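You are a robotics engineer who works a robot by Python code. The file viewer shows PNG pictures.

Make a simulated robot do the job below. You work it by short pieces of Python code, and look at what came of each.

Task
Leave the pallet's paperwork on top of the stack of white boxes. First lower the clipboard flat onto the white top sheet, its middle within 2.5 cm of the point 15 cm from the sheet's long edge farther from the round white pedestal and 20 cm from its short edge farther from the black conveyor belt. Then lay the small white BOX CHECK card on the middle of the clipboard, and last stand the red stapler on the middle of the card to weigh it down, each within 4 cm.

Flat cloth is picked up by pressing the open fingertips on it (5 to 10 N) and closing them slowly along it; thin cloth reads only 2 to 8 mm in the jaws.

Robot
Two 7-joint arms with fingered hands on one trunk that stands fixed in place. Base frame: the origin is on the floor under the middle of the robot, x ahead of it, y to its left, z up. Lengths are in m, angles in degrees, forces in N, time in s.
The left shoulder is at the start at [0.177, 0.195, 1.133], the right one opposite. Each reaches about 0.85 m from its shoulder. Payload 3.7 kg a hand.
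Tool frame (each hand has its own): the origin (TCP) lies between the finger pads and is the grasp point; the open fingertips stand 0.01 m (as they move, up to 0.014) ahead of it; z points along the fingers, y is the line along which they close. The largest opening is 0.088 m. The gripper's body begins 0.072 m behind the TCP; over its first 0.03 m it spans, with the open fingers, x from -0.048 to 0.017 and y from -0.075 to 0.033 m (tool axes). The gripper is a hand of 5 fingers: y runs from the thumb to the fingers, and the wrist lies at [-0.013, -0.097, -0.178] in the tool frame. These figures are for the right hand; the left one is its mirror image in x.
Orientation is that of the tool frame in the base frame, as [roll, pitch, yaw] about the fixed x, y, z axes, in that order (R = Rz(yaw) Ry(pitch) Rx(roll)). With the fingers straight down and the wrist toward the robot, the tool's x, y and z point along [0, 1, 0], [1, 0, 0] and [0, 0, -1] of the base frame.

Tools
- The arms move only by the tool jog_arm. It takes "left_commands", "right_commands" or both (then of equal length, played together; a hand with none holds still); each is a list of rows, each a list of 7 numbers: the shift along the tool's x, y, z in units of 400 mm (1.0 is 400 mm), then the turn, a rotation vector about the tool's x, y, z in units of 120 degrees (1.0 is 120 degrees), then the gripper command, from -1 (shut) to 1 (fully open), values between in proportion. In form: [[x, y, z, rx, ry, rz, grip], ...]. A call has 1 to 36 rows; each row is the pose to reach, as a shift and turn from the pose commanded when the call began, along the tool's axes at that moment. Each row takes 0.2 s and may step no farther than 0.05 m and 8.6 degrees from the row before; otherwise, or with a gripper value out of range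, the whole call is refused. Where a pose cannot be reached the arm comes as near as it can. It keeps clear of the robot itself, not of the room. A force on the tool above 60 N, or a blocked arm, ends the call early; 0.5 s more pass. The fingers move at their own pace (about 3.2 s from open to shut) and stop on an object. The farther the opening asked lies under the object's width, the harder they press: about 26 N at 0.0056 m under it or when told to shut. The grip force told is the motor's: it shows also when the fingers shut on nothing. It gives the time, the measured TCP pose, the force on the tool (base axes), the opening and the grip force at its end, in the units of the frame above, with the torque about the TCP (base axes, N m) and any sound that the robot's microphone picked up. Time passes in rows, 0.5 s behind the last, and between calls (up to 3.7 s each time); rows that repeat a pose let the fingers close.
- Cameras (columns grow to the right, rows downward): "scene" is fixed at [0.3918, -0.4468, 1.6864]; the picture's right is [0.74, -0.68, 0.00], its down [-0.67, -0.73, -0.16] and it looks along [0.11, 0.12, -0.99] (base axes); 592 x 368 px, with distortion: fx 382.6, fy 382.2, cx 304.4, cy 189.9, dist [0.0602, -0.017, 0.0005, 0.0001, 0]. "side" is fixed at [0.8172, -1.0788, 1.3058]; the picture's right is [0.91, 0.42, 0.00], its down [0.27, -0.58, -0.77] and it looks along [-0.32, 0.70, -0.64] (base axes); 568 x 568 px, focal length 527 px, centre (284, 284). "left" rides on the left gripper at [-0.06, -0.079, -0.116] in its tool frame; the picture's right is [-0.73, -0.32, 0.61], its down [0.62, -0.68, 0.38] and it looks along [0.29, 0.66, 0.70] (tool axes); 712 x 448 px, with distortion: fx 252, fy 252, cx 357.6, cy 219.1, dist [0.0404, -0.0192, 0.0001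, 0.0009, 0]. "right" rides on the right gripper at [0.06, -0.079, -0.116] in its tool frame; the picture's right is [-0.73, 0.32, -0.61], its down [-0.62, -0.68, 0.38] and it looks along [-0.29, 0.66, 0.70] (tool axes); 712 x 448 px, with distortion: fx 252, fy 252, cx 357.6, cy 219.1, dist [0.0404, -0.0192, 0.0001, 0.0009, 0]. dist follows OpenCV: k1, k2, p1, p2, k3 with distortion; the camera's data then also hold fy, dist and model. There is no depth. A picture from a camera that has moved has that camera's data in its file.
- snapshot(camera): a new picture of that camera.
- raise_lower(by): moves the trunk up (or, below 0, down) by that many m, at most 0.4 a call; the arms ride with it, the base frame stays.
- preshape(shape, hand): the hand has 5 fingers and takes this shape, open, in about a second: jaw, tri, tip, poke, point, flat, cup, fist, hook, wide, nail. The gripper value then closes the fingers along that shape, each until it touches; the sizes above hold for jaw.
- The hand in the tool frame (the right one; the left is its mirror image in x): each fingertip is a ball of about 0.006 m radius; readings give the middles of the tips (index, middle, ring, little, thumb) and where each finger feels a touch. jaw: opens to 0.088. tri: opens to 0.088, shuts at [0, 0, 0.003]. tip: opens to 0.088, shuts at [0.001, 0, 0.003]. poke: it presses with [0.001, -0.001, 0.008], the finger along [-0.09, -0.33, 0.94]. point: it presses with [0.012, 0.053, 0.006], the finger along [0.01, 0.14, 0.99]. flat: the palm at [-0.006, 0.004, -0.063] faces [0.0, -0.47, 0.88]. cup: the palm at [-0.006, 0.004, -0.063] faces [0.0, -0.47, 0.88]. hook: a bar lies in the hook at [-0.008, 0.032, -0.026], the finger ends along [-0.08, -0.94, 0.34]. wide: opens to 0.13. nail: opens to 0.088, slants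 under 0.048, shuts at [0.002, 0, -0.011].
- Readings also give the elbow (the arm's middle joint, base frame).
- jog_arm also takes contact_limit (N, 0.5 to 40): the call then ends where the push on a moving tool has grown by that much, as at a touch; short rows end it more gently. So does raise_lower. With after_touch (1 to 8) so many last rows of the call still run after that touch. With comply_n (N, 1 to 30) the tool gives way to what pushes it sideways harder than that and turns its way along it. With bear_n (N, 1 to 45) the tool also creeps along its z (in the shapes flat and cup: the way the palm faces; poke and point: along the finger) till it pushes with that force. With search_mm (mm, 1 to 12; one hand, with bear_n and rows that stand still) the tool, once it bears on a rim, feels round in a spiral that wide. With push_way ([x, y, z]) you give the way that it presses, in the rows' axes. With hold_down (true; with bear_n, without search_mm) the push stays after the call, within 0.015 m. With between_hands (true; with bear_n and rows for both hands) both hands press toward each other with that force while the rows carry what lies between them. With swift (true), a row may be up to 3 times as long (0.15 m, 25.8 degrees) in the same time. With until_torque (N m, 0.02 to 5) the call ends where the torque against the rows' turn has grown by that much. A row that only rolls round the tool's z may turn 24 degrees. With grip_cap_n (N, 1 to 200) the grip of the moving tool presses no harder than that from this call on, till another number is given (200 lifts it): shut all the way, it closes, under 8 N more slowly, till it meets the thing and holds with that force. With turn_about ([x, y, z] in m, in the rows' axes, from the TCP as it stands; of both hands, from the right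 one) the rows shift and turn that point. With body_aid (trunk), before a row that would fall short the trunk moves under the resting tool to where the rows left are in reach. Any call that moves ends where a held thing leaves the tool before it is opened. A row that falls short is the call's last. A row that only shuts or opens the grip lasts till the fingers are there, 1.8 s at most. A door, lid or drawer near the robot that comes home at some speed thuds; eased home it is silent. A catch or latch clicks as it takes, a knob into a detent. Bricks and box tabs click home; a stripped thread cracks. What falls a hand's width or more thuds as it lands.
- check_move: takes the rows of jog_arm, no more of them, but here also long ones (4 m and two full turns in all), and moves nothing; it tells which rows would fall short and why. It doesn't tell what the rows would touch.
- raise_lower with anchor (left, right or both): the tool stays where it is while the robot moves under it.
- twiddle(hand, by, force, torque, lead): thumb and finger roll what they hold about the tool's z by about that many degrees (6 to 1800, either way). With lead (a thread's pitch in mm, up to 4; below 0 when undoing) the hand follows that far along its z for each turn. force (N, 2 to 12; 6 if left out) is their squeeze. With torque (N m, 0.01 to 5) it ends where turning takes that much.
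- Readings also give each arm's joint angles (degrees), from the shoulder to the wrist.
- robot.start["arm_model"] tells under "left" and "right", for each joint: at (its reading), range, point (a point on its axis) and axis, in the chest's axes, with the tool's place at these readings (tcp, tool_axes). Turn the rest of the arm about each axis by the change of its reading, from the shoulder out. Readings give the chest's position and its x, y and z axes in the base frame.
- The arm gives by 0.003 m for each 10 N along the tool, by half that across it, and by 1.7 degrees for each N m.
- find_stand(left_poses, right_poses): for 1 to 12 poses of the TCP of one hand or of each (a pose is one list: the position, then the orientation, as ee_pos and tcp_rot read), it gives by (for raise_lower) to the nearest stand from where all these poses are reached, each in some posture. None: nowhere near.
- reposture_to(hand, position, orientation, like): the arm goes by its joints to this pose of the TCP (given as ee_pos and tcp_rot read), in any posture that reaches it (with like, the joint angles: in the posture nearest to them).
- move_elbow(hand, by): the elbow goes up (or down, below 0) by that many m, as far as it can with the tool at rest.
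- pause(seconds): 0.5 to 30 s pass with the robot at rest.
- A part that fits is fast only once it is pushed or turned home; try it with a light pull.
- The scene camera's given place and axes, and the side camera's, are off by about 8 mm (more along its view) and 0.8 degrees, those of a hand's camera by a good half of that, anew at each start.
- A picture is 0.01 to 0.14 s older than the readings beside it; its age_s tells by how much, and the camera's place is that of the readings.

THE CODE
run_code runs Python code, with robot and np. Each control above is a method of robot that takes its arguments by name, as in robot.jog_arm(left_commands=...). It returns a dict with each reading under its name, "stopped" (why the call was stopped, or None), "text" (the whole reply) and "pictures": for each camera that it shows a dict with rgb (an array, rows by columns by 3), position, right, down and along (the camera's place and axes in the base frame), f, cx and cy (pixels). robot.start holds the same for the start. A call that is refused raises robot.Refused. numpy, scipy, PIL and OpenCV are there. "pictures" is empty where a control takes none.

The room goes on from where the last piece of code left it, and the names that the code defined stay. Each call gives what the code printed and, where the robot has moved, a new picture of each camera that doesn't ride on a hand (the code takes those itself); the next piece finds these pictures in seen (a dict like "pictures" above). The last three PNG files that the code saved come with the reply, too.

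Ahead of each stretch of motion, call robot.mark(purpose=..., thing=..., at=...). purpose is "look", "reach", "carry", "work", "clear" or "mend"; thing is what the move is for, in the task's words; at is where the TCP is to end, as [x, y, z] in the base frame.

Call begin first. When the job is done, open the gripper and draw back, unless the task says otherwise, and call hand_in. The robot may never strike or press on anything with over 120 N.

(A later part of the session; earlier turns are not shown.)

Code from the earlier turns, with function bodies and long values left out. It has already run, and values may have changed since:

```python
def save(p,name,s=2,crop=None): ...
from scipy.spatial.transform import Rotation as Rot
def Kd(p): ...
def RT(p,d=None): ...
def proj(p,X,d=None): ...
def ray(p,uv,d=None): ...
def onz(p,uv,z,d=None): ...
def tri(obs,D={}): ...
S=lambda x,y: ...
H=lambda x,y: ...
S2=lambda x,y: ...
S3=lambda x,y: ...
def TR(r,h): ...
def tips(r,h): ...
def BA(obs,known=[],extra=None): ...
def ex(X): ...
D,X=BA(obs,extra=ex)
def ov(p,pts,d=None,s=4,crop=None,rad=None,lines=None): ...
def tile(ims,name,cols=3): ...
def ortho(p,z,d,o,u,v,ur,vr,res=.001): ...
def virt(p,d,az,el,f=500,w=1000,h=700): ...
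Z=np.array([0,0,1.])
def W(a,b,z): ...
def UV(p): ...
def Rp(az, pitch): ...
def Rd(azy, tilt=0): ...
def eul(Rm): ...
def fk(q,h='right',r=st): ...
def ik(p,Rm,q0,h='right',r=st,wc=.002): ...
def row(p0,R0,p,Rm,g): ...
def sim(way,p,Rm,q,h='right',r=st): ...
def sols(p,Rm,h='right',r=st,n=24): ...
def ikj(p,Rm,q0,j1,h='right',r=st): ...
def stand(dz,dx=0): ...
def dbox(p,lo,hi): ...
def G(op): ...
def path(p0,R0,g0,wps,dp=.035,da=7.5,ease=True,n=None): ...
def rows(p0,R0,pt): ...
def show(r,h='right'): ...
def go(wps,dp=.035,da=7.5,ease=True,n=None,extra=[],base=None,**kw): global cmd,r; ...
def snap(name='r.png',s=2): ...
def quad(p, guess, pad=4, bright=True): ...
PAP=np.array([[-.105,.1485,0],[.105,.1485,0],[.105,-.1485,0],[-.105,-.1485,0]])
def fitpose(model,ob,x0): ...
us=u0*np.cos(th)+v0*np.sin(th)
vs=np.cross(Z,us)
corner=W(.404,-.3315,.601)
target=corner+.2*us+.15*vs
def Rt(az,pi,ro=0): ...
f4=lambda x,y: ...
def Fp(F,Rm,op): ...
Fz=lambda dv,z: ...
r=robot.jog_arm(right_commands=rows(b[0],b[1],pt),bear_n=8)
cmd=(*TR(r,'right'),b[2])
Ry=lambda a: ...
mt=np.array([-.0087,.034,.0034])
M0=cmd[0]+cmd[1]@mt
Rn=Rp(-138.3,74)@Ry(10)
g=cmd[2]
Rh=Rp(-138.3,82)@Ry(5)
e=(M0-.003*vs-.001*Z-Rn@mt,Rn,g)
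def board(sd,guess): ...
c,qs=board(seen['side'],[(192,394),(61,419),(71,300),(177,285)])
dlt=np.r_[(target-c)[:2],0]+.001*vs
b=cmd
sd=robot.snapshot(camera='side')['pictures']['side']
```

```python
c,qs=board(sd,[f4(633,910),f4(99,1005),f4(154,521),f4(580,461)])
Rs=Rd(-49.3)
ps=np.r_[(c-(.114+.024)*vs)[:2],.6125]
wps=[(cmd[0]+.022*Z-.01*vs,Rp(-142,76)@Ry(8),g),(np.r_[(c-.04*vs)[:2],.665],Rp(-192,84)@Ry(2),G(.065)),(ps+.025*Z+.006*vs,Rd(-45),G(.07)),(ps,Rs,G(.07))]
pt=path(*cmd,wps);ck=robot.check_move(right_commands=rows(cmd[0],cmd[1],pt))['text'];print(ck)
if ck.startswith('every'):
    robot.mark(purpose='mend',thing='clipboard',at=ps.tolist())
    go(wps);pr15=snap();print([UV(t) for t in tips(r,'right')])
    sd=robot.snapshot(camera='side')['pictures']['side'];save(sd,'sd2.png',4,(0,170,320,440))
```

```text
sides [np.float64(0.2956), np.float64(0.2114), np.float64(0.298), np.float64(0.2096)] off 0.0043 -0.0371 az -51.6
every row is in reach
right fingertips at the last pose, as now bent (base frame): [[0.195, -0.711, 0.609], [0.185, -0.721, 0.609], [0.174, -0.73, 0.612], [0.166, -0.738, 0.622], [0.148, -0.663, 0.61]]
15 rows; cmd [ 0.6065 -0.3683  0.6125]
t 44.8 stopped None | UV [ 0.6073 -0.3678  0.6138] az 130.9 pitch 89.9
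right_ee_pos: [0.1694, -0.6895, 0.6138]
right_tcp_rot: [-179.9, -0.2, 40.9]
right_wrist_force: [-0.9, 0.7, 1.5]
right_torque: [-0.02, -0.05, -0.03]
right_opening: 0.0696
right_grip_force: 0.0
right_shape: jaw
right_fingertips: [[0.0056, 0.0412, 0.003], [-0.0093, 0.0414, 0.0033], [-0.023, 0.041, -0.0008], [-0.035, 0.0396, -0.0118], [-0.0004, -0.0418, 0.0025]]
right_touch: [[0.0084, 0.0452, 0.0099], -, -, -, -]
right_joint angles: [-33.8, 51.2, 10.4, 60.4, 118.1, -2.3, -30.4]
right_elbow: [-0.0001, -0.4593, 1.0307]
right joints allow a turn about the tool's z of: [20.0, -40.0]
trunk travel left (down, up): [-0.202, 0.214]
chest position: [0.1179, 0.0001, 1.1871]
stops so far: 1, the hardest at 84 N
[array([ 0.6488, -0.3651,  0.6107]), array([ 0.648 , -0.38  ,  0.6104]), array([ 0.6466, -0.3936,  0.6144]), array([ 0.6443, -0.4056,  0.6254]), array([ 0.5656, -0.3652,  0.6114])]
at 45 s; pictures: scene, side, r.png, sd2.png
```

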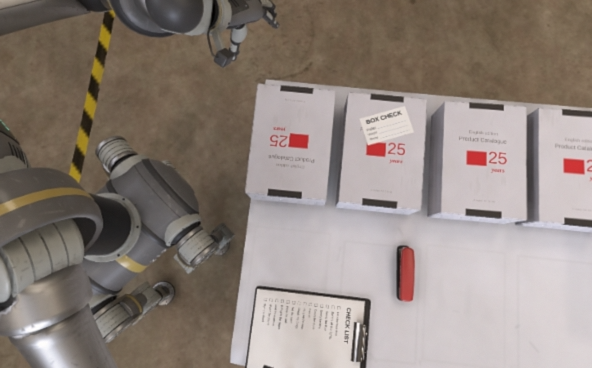

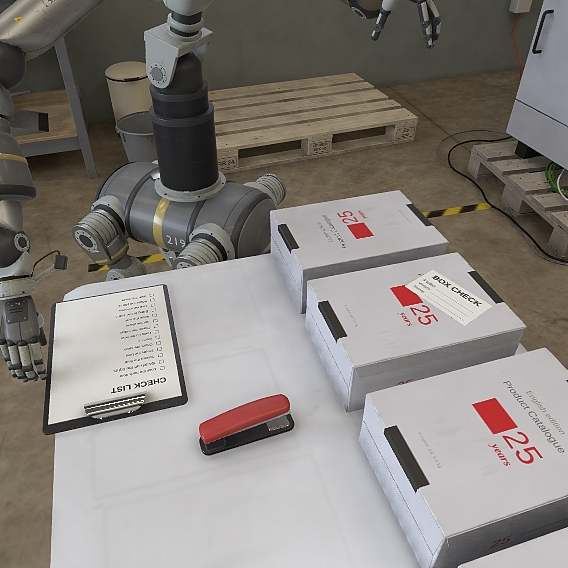

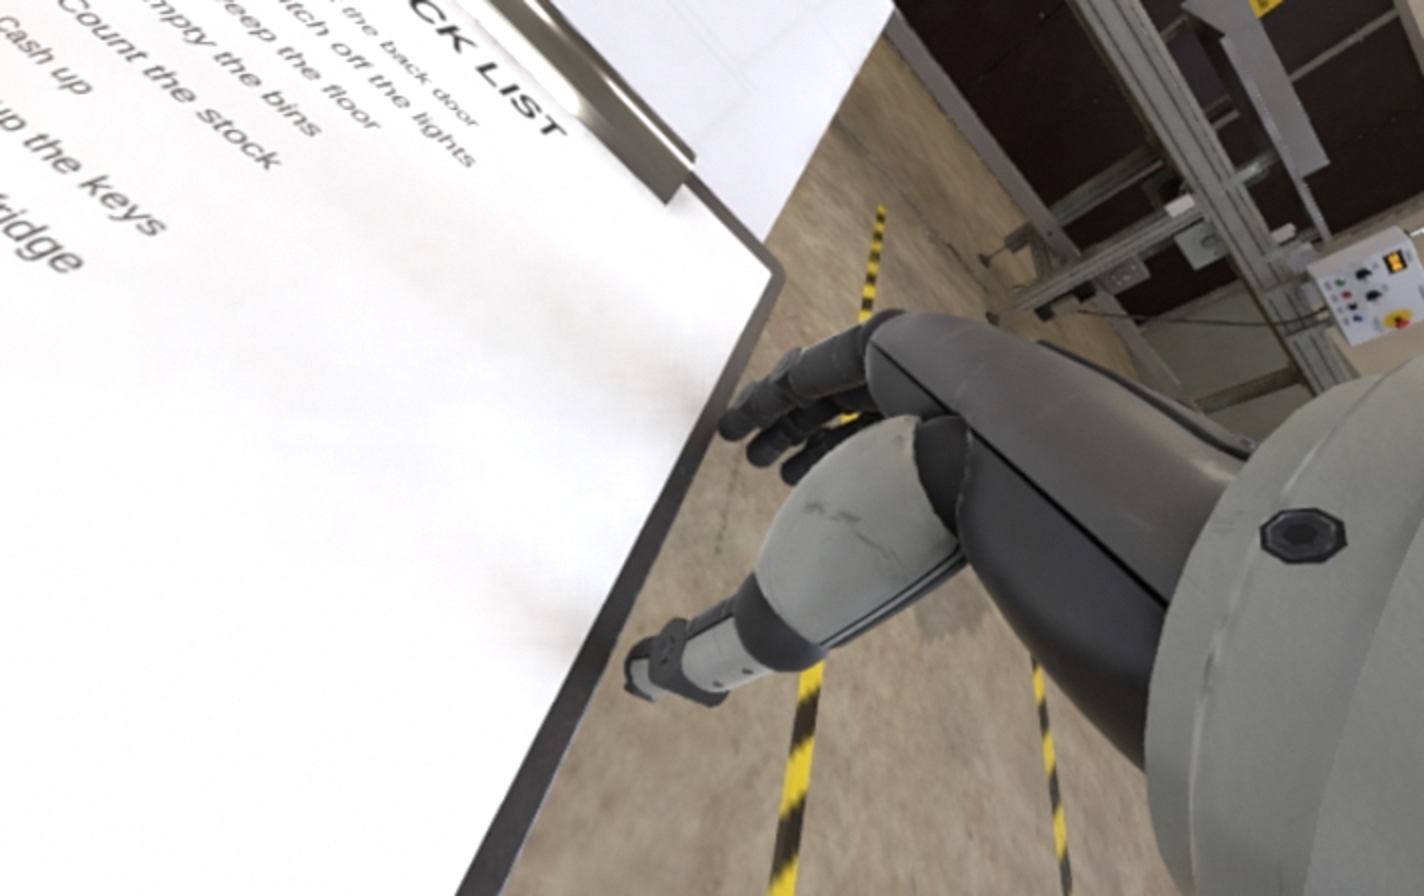

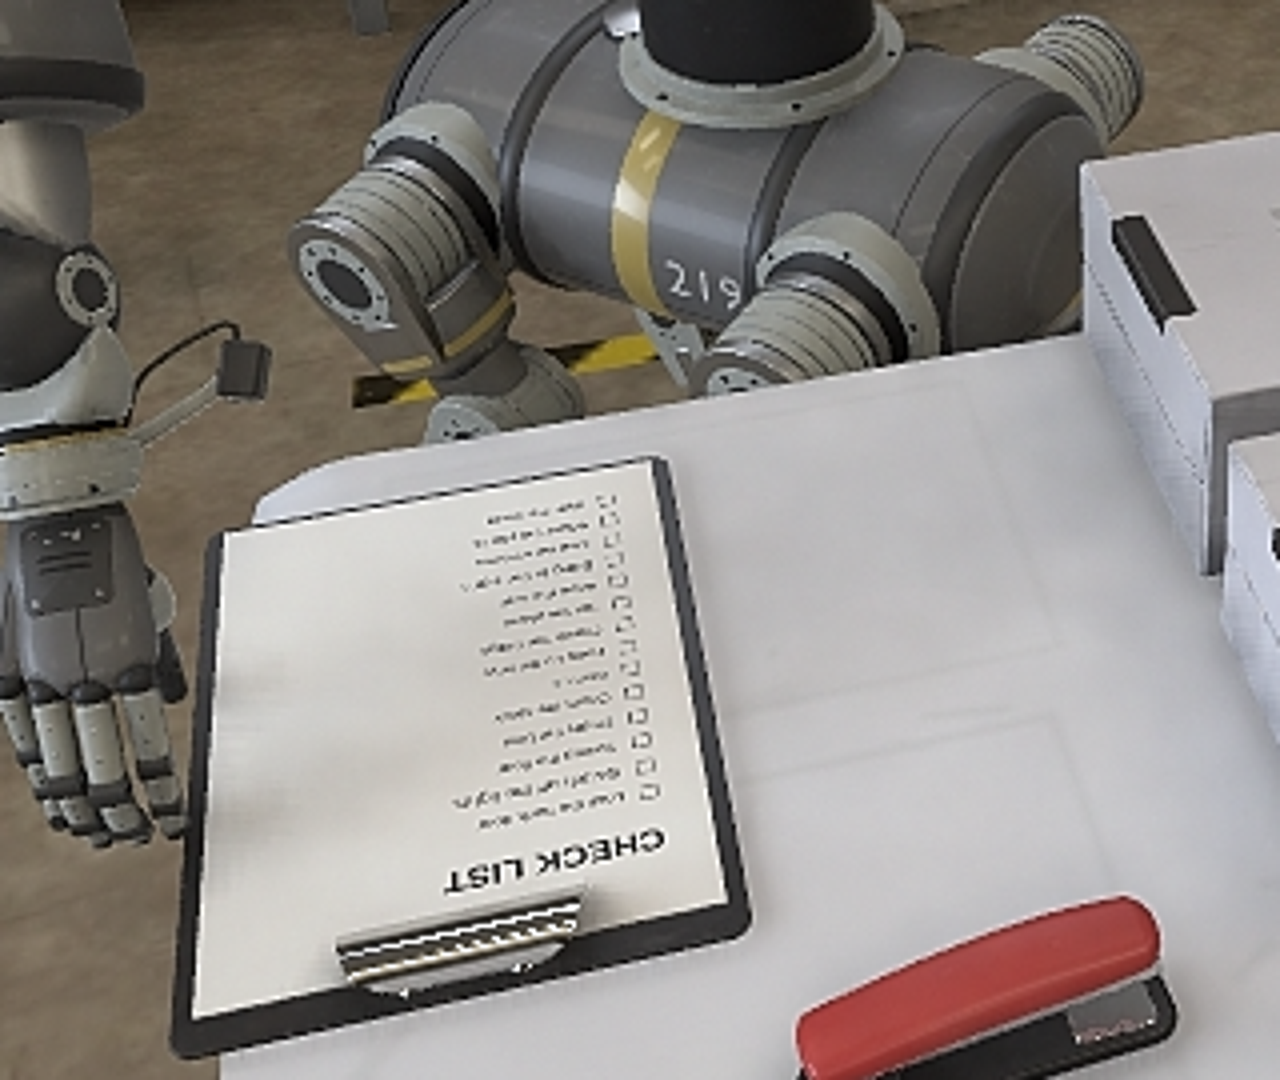

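```python
f5=lambda x,y:(x/4,170+y/4)
c,qs=board(sd,[f5(728,901),f5(192,1017),f5(224,535),f5(650,461)])
g=cmd[2];Rs=Rd(-51.4)
robot.mark(purpose='mend',thing='clipboard',at=[*(target-.1205*vs)[:2],.611])
go([(cmd[0]+.003*Z-.002*vs,Rd(-50),g),(cmd[0]+.002*Z-.007*vs,Rs,g),(cmd[0]-.0018*Z-.007*vs,Rs,g)],dp=.003,ease=False)
pr16=snap();print([UV(t) for t in tips(r,'right')])
```

```text
sides [np.float64(0.2976), np.float64(0.2108), np.float64(0.2978), np.float64(0.211)] off 0.0016 -0.0534 az -48.9
5 rows; cmd [ 0.6061 -0.3753  0.6107]
t 46.9 stopped None | UV [ 0.6052 -0.3761  0.6086] az 128.8 pitch 89.9
right_ee_pos: [0.162, -0.6939, 0.6086]
right_tcp_rot: [-179.9, -0.2, 38.8]
right_wrist_force: [0.0, -0.1, 0.3]
right_torque: [0.01, 0.0, -0.01]
right_opening: 0.0687
right_grip_force: 0.0
right_shape: jaw
right_fingertips: [[0.0049, 0.0395, 0.0033], [-0.0093, 0.0414, 0.0033], [-0.023, 0.041, -0.0008], [-0.035, 0.0396, -0.0118], [-0.0004, -0.0418, 0.0025]]
right_joint angles: [-32.8, 51.3, 9.4, 58.7, 118.5, -1.8, -28.9]
right_elbow: [0.0017, -0.4577, 1.0281]
right joints allow a turn about the tool's z of: [20.0, -40.0]
trunk travel left (down, up): [-0.202, 0.214]
chest position: [0.1182, -0.0002, 1.187]
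stops so far: 1, the hardest at 84 N
[array([ 0.645 , -0.3755,  0.6052]), array([ 0.6454, -0.3898,  0.6052]), array([ 0.6435, -0.4034,  0.6092]), array([ 0.6408, -0.4152,  0.6202]), array([ 0.5636, -0.372 ,  0.6062])]
at 47 s; pictures: scene, side, r.png
```

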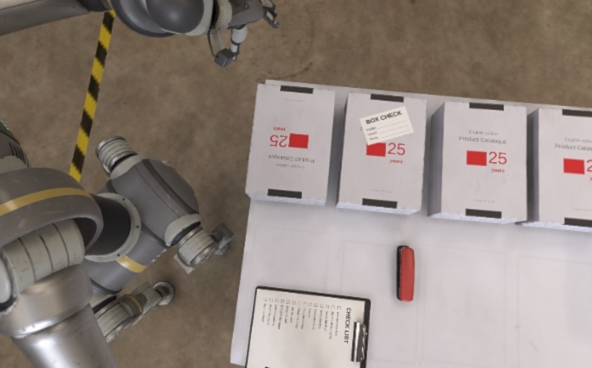

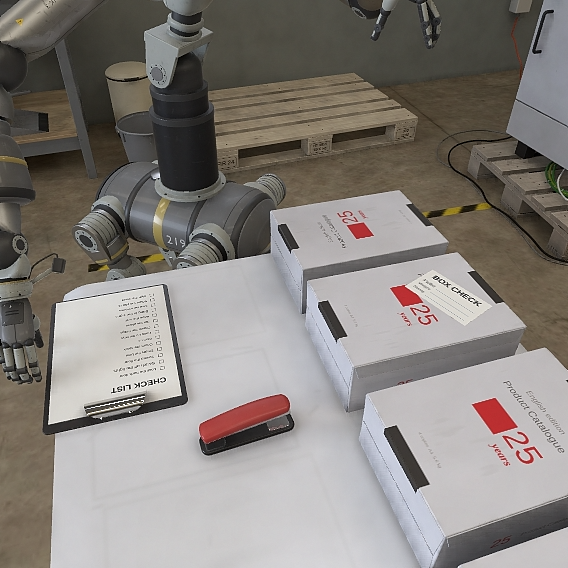

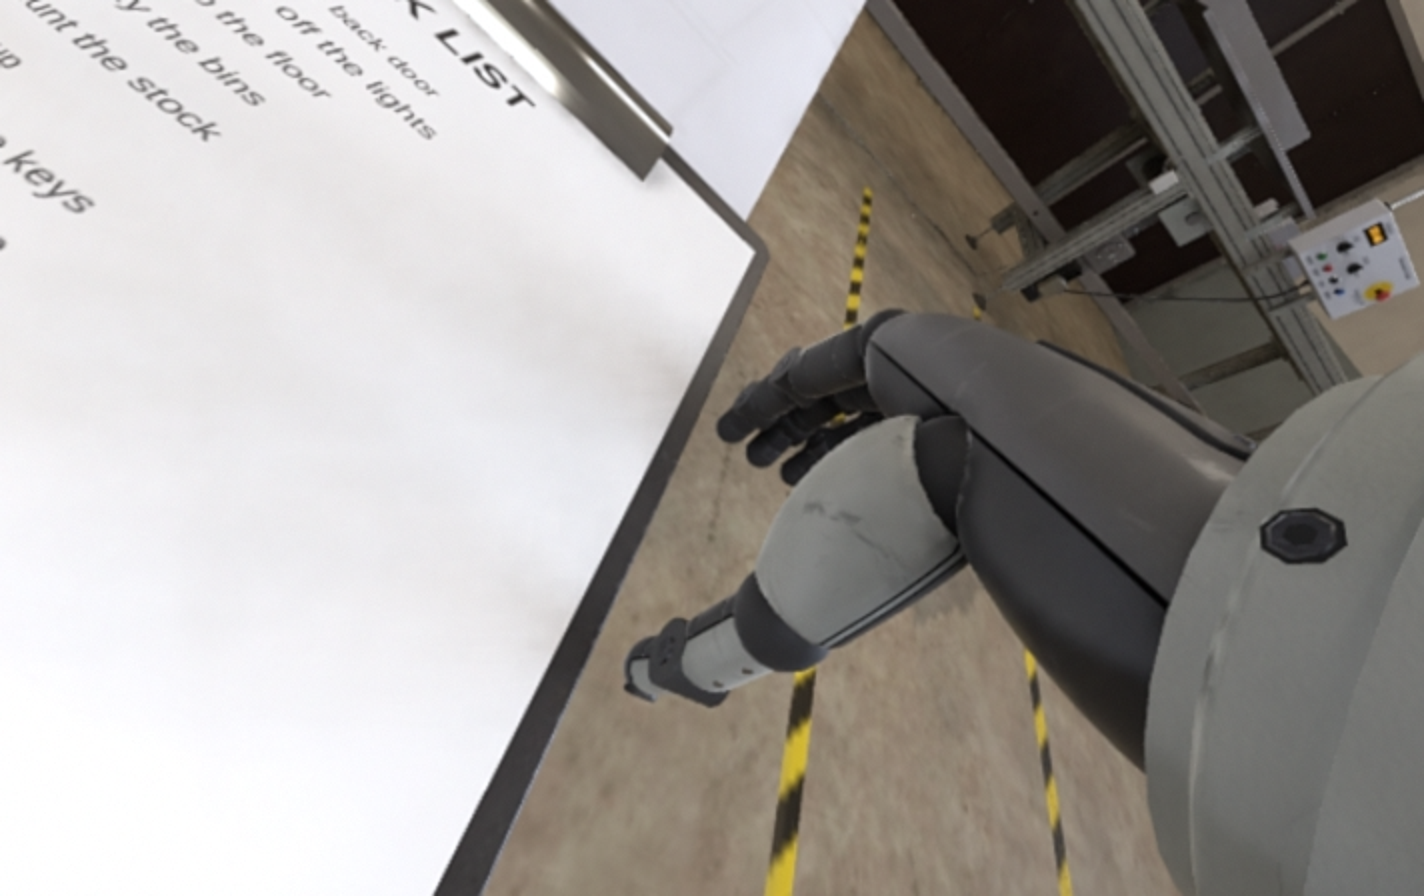

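```python
cmd=(*TR(r,'right'),g)
pe=np.r_[(target-.1205*vs)[:2],.6108]
robot.mark(purpose='mend',thing='clipboard',at=pe.tolist())
go([(np.r_[(cmd[0]+.014*vs)[:2],.6108],Rs,g),(pe,Rs,g)],dp=.005,contact_limit=8)
pr17=snap()
sd=robot.snapshot(camera='side')['pictures']['side'];save(sd,'sd2.png',4,(0,170,320,440))
```

```text
15 rows; cmd [ 0.6054 -0.3136  0.6108]
t 50.4 stopped None | UV [ 0.6061 -0.3125  0.6131] az 128.6 pitch 90.0
right_ee_pos: [0.2076, -0.6496, 0.6131]
right_tcp_rot: [-180.0, 0.5, 38.6]
right_wrist_force: [-1.6, -1.6, -0.9]
right_torque: [0.01, -0.01, -0.13]
right_opening: 0.0687
right_grip_force: 0.0
right_shape: jaw
right_fingertips: [[0.0049, 0.041, 0.0026], [-0.0093, 0.0414, 0.0033], [-0.023, 0.041, -0.0008], [-0.035, 0.0396, -0.0118], [-0.0005, -0.0424, 0.0022]]
right_touch: [-, [-0.0054, 0.0422, 0.01], -, -, -]
right_joint angles: [-35.2, 66.8, -12.1, 73.5, 143.3, 18.5, -29.8]
right_elbow: [0.0452, -0.4969, 1.0751]
right joints allow a turn about the tool's z of: [10.0, -10.0]
trunk travel left (down, up): [-0.202, 0.214]
chest position: [0.12, -0.0011, 1.1859]
stops so far: 1, the hardest at 84 N
at 50 s; pictures: scene, side, r.png, sd2.png
```

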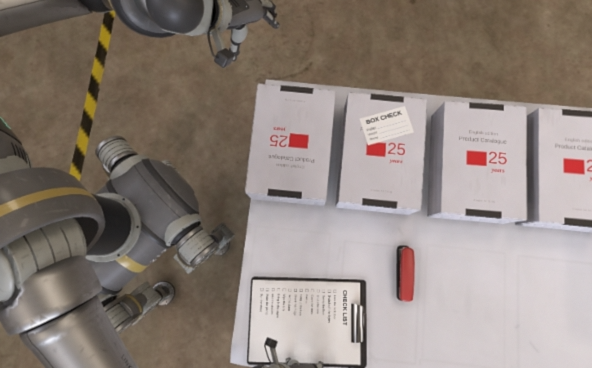

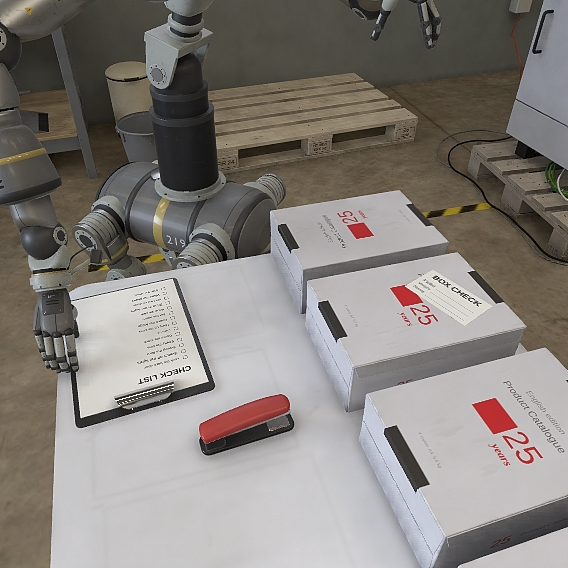

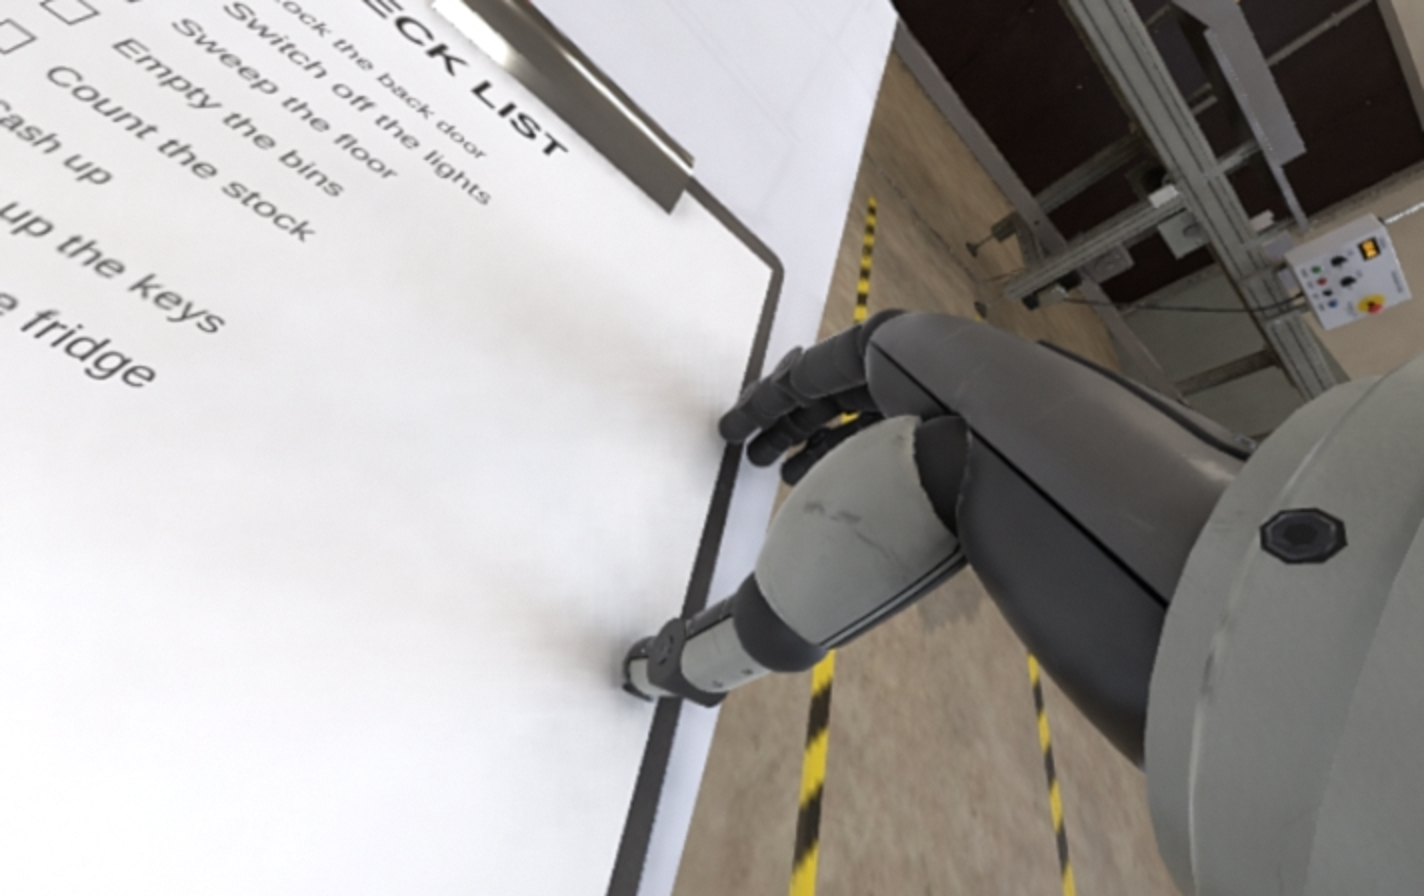

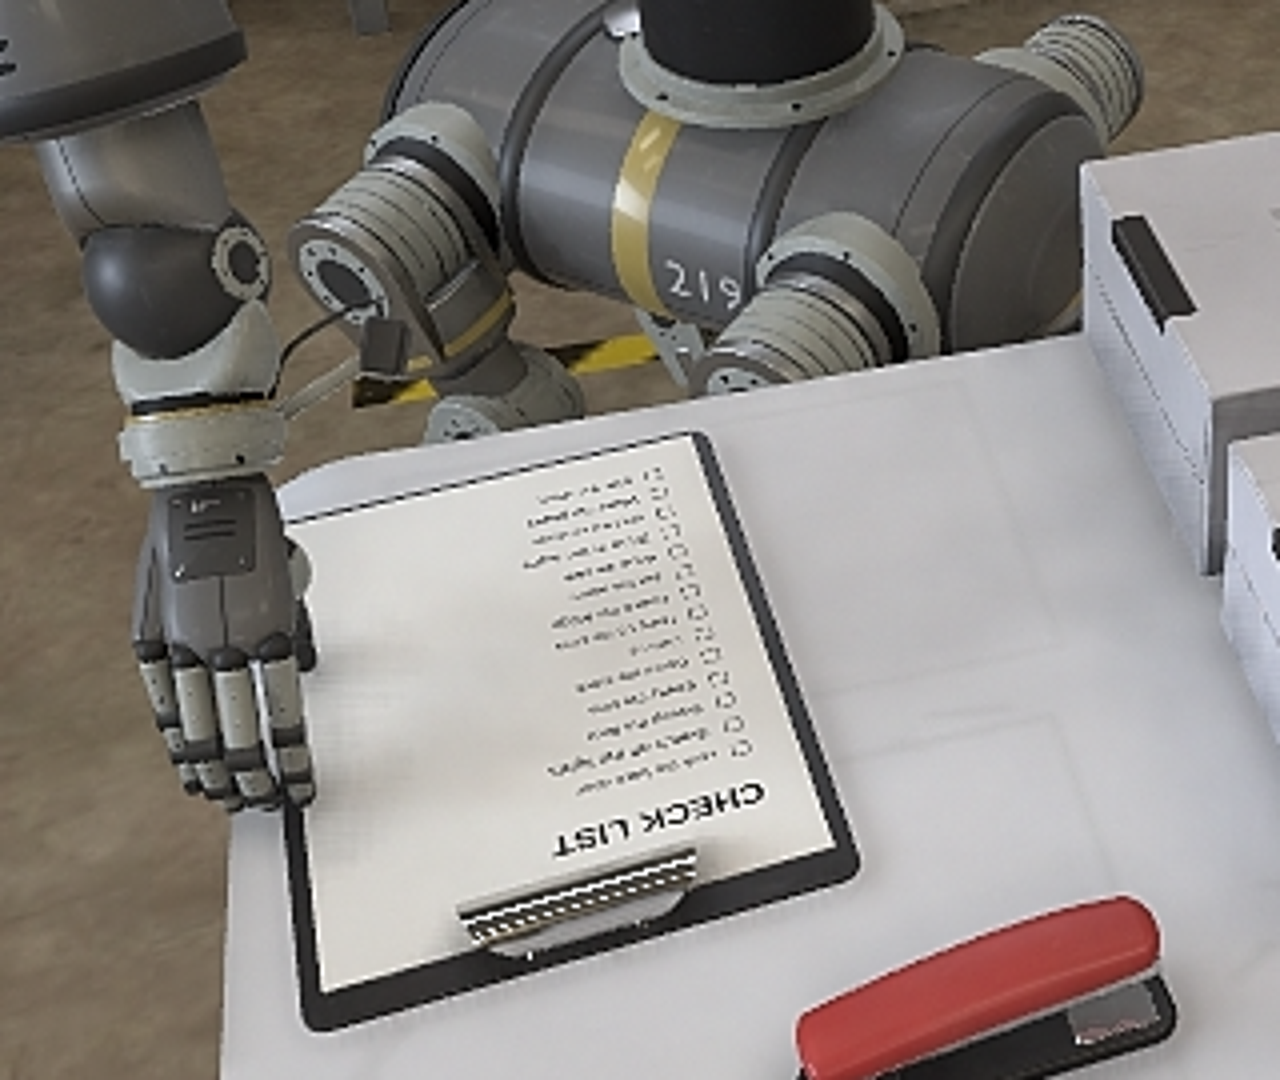

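```python
ob=[(sd,D['side'],0,f5(836,847)),(sd,D['side'],1,f5(323,993)),(sd,D['side'],3,f5(692,437)),(pr17,D['right'],1,H(774,267))]
sc=seen['scene'];save(sc,'s.png',7,(220,255,390,368))
bp,bR=fitpose(PAP,ob,np.r_[W(.61,-.19,.62),0,0,-2.4])
print([UV(bp+bR@a) for a in PAP],eul(bR));c=bp+bR@[0,.005,0];print('off target',(c-target)@us,(c-target)@vs,UV(c))
print([UV(t) for t in tips(r,'right')])
for a in[(-.114,.16),(.114,.16),(.114,-.16),(-.114,-.16)]:
    q=c+bR@[*a,0]-corner;print(round(q@us,4),round(q@vs,4))
```

```text
rms 0.32
[array([ 0.7514, -0.1012,  0.6058]), array([ 0.7558, -0.3111,  0.6078]), array([ 0.4588, -0.3173,  0.6065]), array([ 0.4545, -0.1073,  0.6046])] [   0.23803557   -0.52688855 -133.82090537]
off target -0.001256666085737842 -0.015963397048032506 [ 0.6101 -0.2091  0.6062]
[array([ 0.6474, -0.3123,  0.6105]), array([ 0.6462, -0.3264,  0.6099]), array([ 0.6443, -0.34  ,  0.6141]), array([ 0.6416, -0.3516,  0.6252]), array([ 0.5639, -0.3083,  0.6109])]
0.3494 0.2602
0.3672 0.0329
0.0481 0.0079
0.0303 0.2352
at 50 s; pictures: s.png
```

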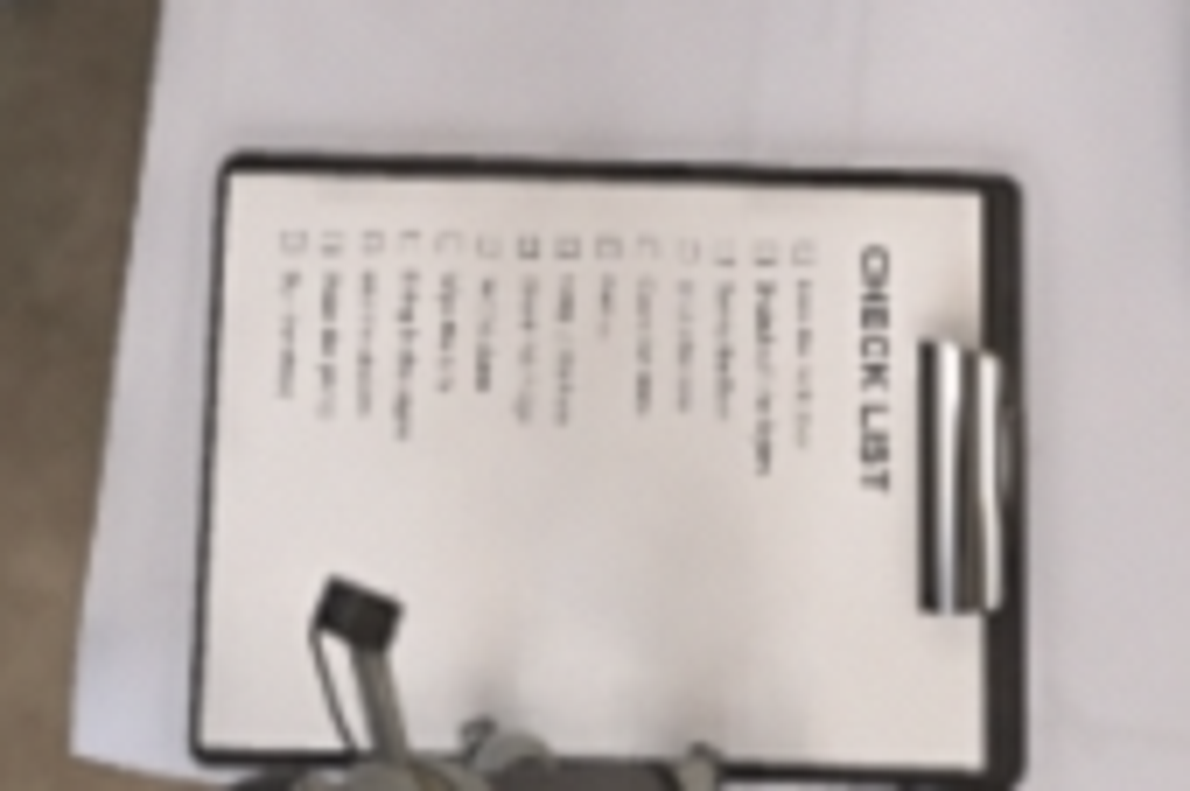

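```python
pe=cmd[0]+.017*vs-.0005*Z
robot.mark(purpose='mend',thing='clipboard',at=pe.tolist())
go([(pe,Rs,g)],dp=.005,contact_limit=8)
pr18=snap()
sd=robot.snapshot(camera='side')['pictures']['side'];save(sd,'sd2.png',4,(0,170,320,440))
```

```text
6 rows; cmd [ 0.6079 -0.2996  0.6124]
t 52.0 stopped stopped in row 6 (right hand): the force on the tool changed by as much as was asked; the commanded pose now lies on the row's line, as far along as the tool got | UV [ 0.6079 -0.2996  0.6124] az 128.4 pitch 90.2
right_ee_pos: [0.218, -0.6417, 0.6124]
right_tcp_rot: [179.8, 0.3, 38.4]
right_wrist_force: [0.4, 0.0, 1.6]
right_torque: [0.02, 0.0, 0.0]
right_opening: 0.071
right_grip_force: 0.1
right_shape: jaw
right_fingertips: [[0.0051, 0.0404, 0.0035], [-0.009, 0.04, 0.0025], [-0.023, 0.041, -0.0008], [-0.035, 0.0396, -0.0118], [-0.0004, -0.0422, 0.003]]
right_touch: [[0.0046, 0.04, 0.0089], -, -, -, [0.0007, -0.0426, 0.0087]]
right_joint angles: [-33.6, 68.0, -14.5, 75.2, 146.2, 20.5, -31.1]
right_elbow: [0.0546, -0.5024, 1.0721]
right joints allow a turn about the tool's z of: [10.0, -10.0]
trunk travel left (down, up): [-0.201, 0.214]
chest position: [0.1199, -0.0009, 1.1859]
stops so far: 1, the hardest at 84 N
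stopped in row 6 (right hand): the force on the tool changed by as much as was asked; the commanded pose now lies on the row's line, as far along as the tool got
at 53 s; pictures: scene, side, r.png, sd2.png
```

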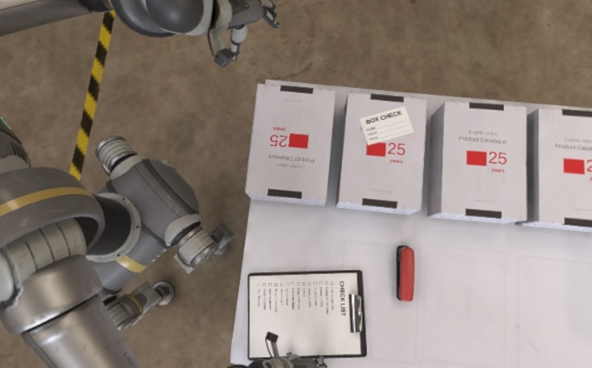

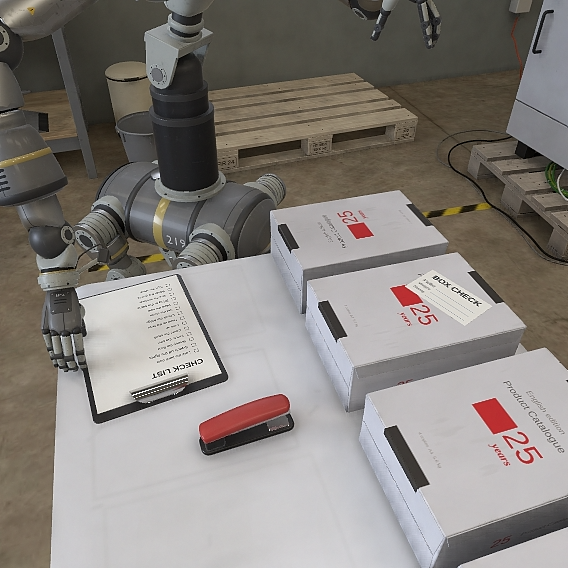

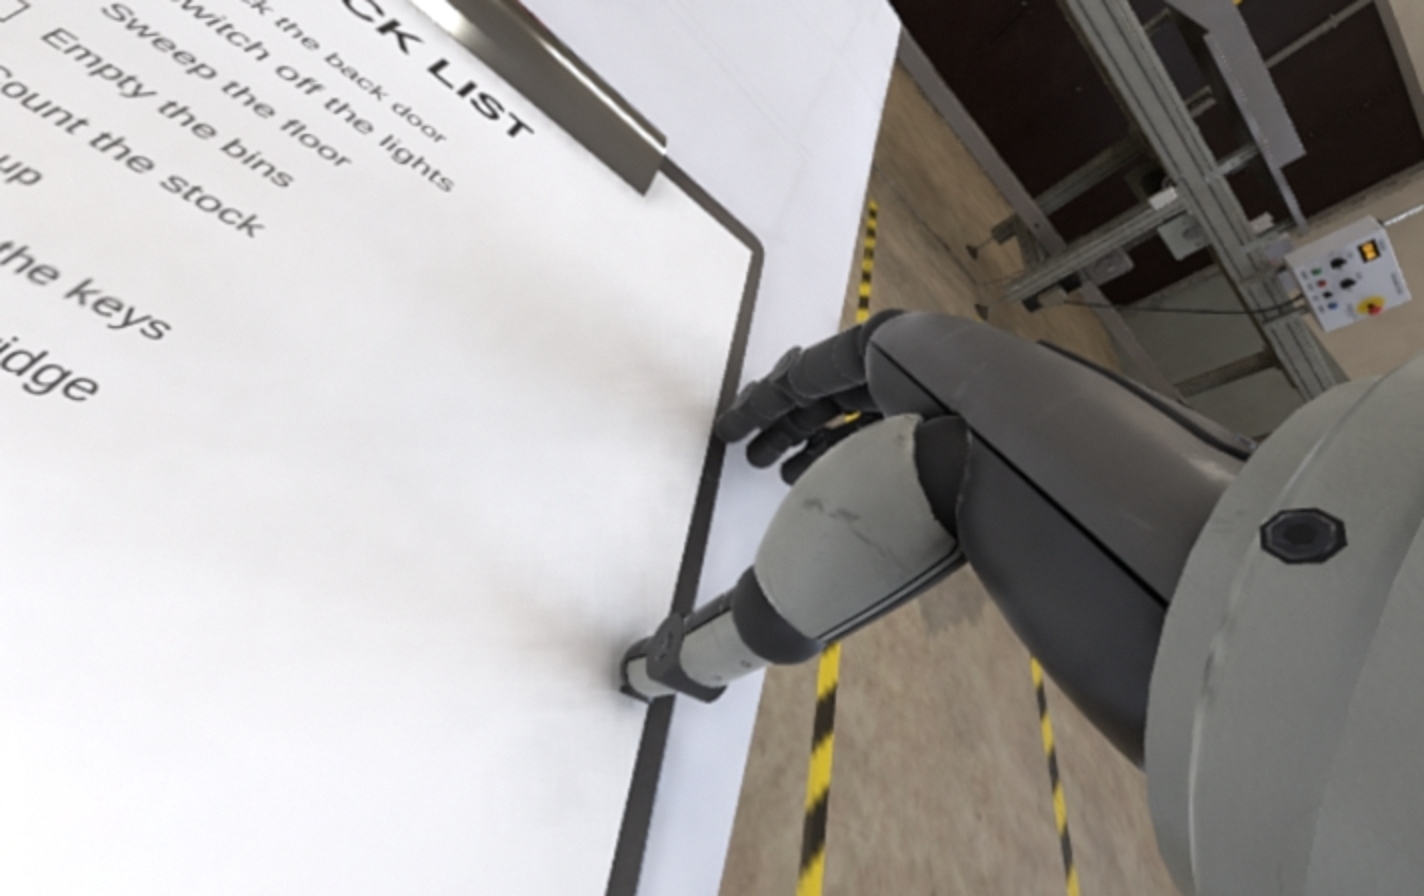

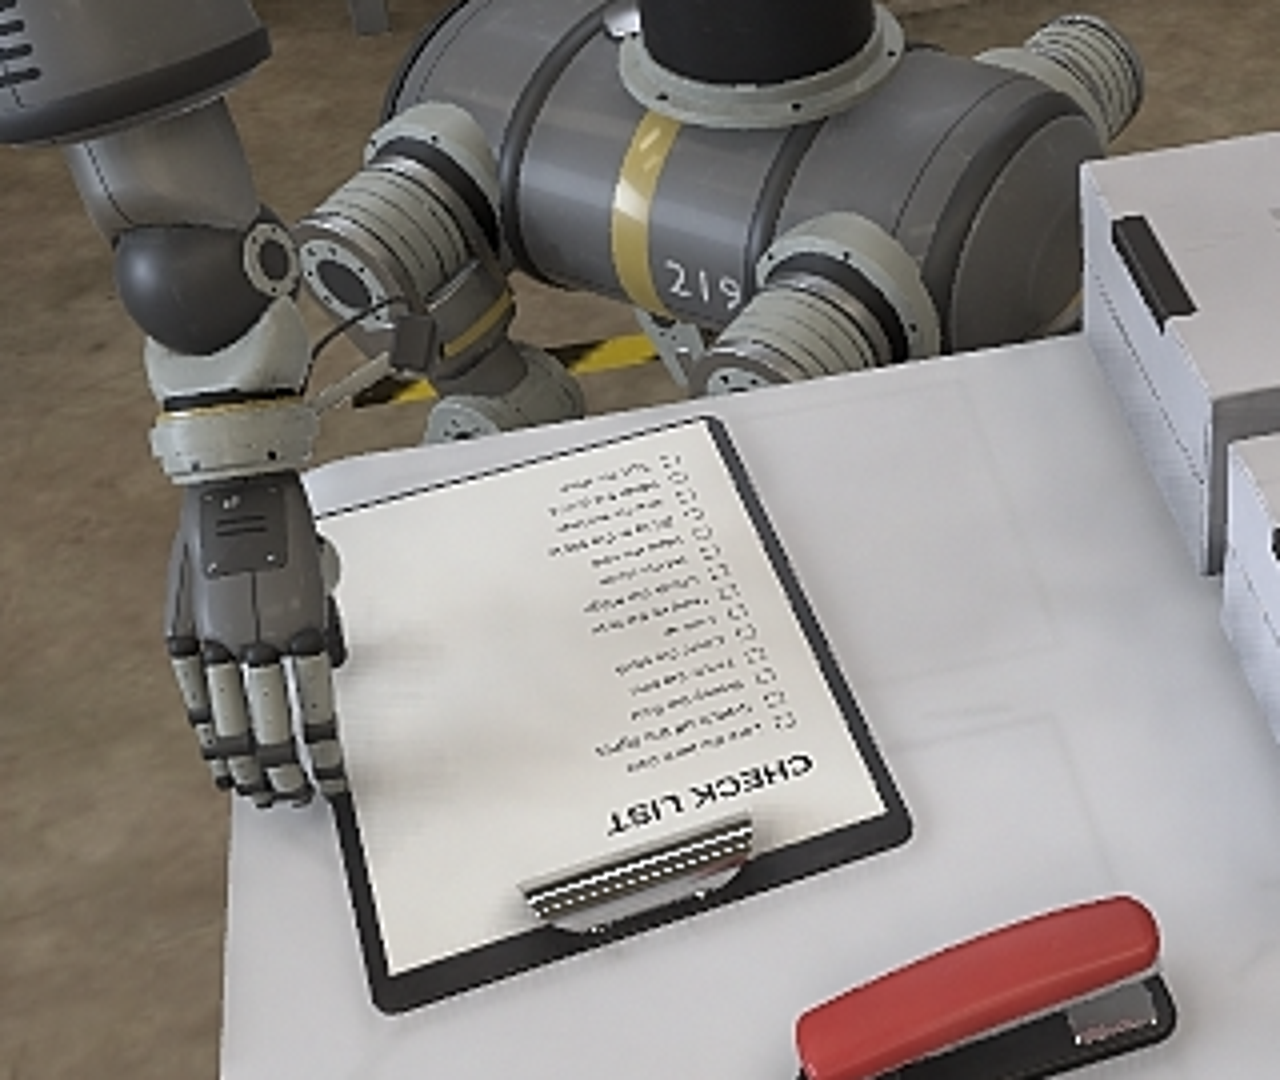

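```python
ob=[(sd,D['side'],0,f5(887,812)),(sd,D['side'],1,f5(391,976)),(sd,D['side'],3,f5(705,421)),(pr18,D['right'],1,H(752,252))]
bp,bR=fitpose(PAP,ob,np.r_[W(.61,-.19,.62),0,0,-2.4])
c=bp+bR@[0,.005,0];print('off target',(c-target)@us,(c-target)@vs,UV(c),eul(bR))
CC=np.array([X[k] for k in('cTL','cTR','cBR','cBL')]);cc=CC.mean(0);ex_=CC[1]+CC[2]-CC[0]-CC[3];caz=np.degrees(np.arctan2(ex_[1],ex_[0]))+90;print(cc,UV(cc),caz)
wps=[(cmd[0]+.03*Z,Rd(-50),g),(np.array([.40,-.57,.78]),Rd(0),g),(np.array([.72,-.375,.885]),Rd(55,5),g)]
pt=path(*cmd,wps);print(len(pt),robot.check_move(right_commands=rows(cmd[0],cmd[1],pt))['text'])
```

```text
rms 0.29
off target -0.007692106255500502 0.0014056244936288811 [ 0.6047 -0.1914  0.6058] [   0.14714878   -0.37797707 -130.65644424]
[ 0.78785496 -0.33785007  0.71091156] [0.796  0.3182 0.7109] 63.2644873634364
22 every row is in reach
right fingertips at the last pose, as now bent (base frame): [[0.739, -0.34, 0.884], [0.75, -0.349, 0.884], [0.761, -0.356, 0.887], [0.77, -0.365, 0.899], [0.695, -0.41, 0.877]]
at 57 s; pictures: scene, side
```

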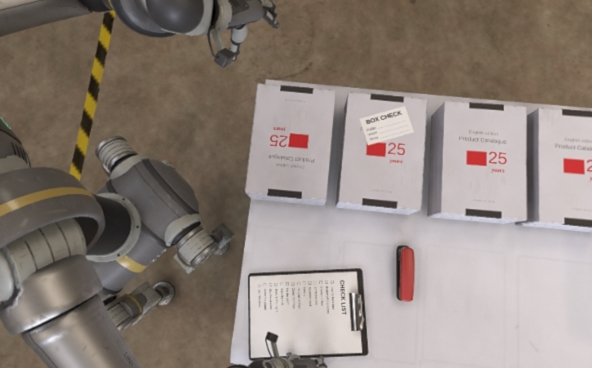

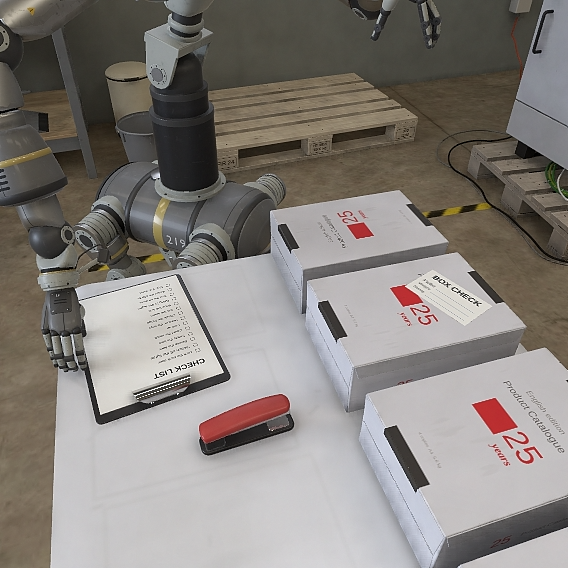

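```python
robot.mark(purpose='reach',thing='BOX CHECK card',at=[*cc[:2],.722])
go(wps)
sd=robot.snapshot(camera='side')['pictures']['side'];save(sd,'sd2.png',4,(0,170,320,440))
pr19=snap();r19=r
```

```text
22 rows; cmd [0.7743 0.244  0.885 ]
t 63.1 stopped None | UV [0.7744 0.2435 0.8836] az 234.9 pitch 95.2
right_ee_pos: [0.7198, -0.3754, 0.8836]
right_tcp_rot: [174.8, -0.5, 144.9]
right_wrist_force: [0.5, 0.3, -0.5]
right_torque: [0.01, 0.01, 0.03]
right_opening: 0.0692
right_grip_force: 0.0
right_shape: jaw
right_fingertips: [[0.0049, 0.0406, 0.003], [-0.009, 0.04, 0.0025], [-0.023, 0.041, -0.0008], [-0.035, 0.0396, -0.0118], [-0.0004, -0.0422, 0.003]]
right_joint angles: [-62.2, 143.7, 16.9, 46.4, 24.1, 54.4, 77.4]
right_elbow: [0.4123, -0.3831, 1.2019]
right joints allow a turn about the tool's z of: [140.0, 0.0]
trunk travel left (down, up): [-0.201, 0.214]
chest position: [0.1204, -0.0011, 1.1856]
stops so far: 1, the hardest at 84 N
at 63 s; pictures: scene, side, sd2.png, r.png
```

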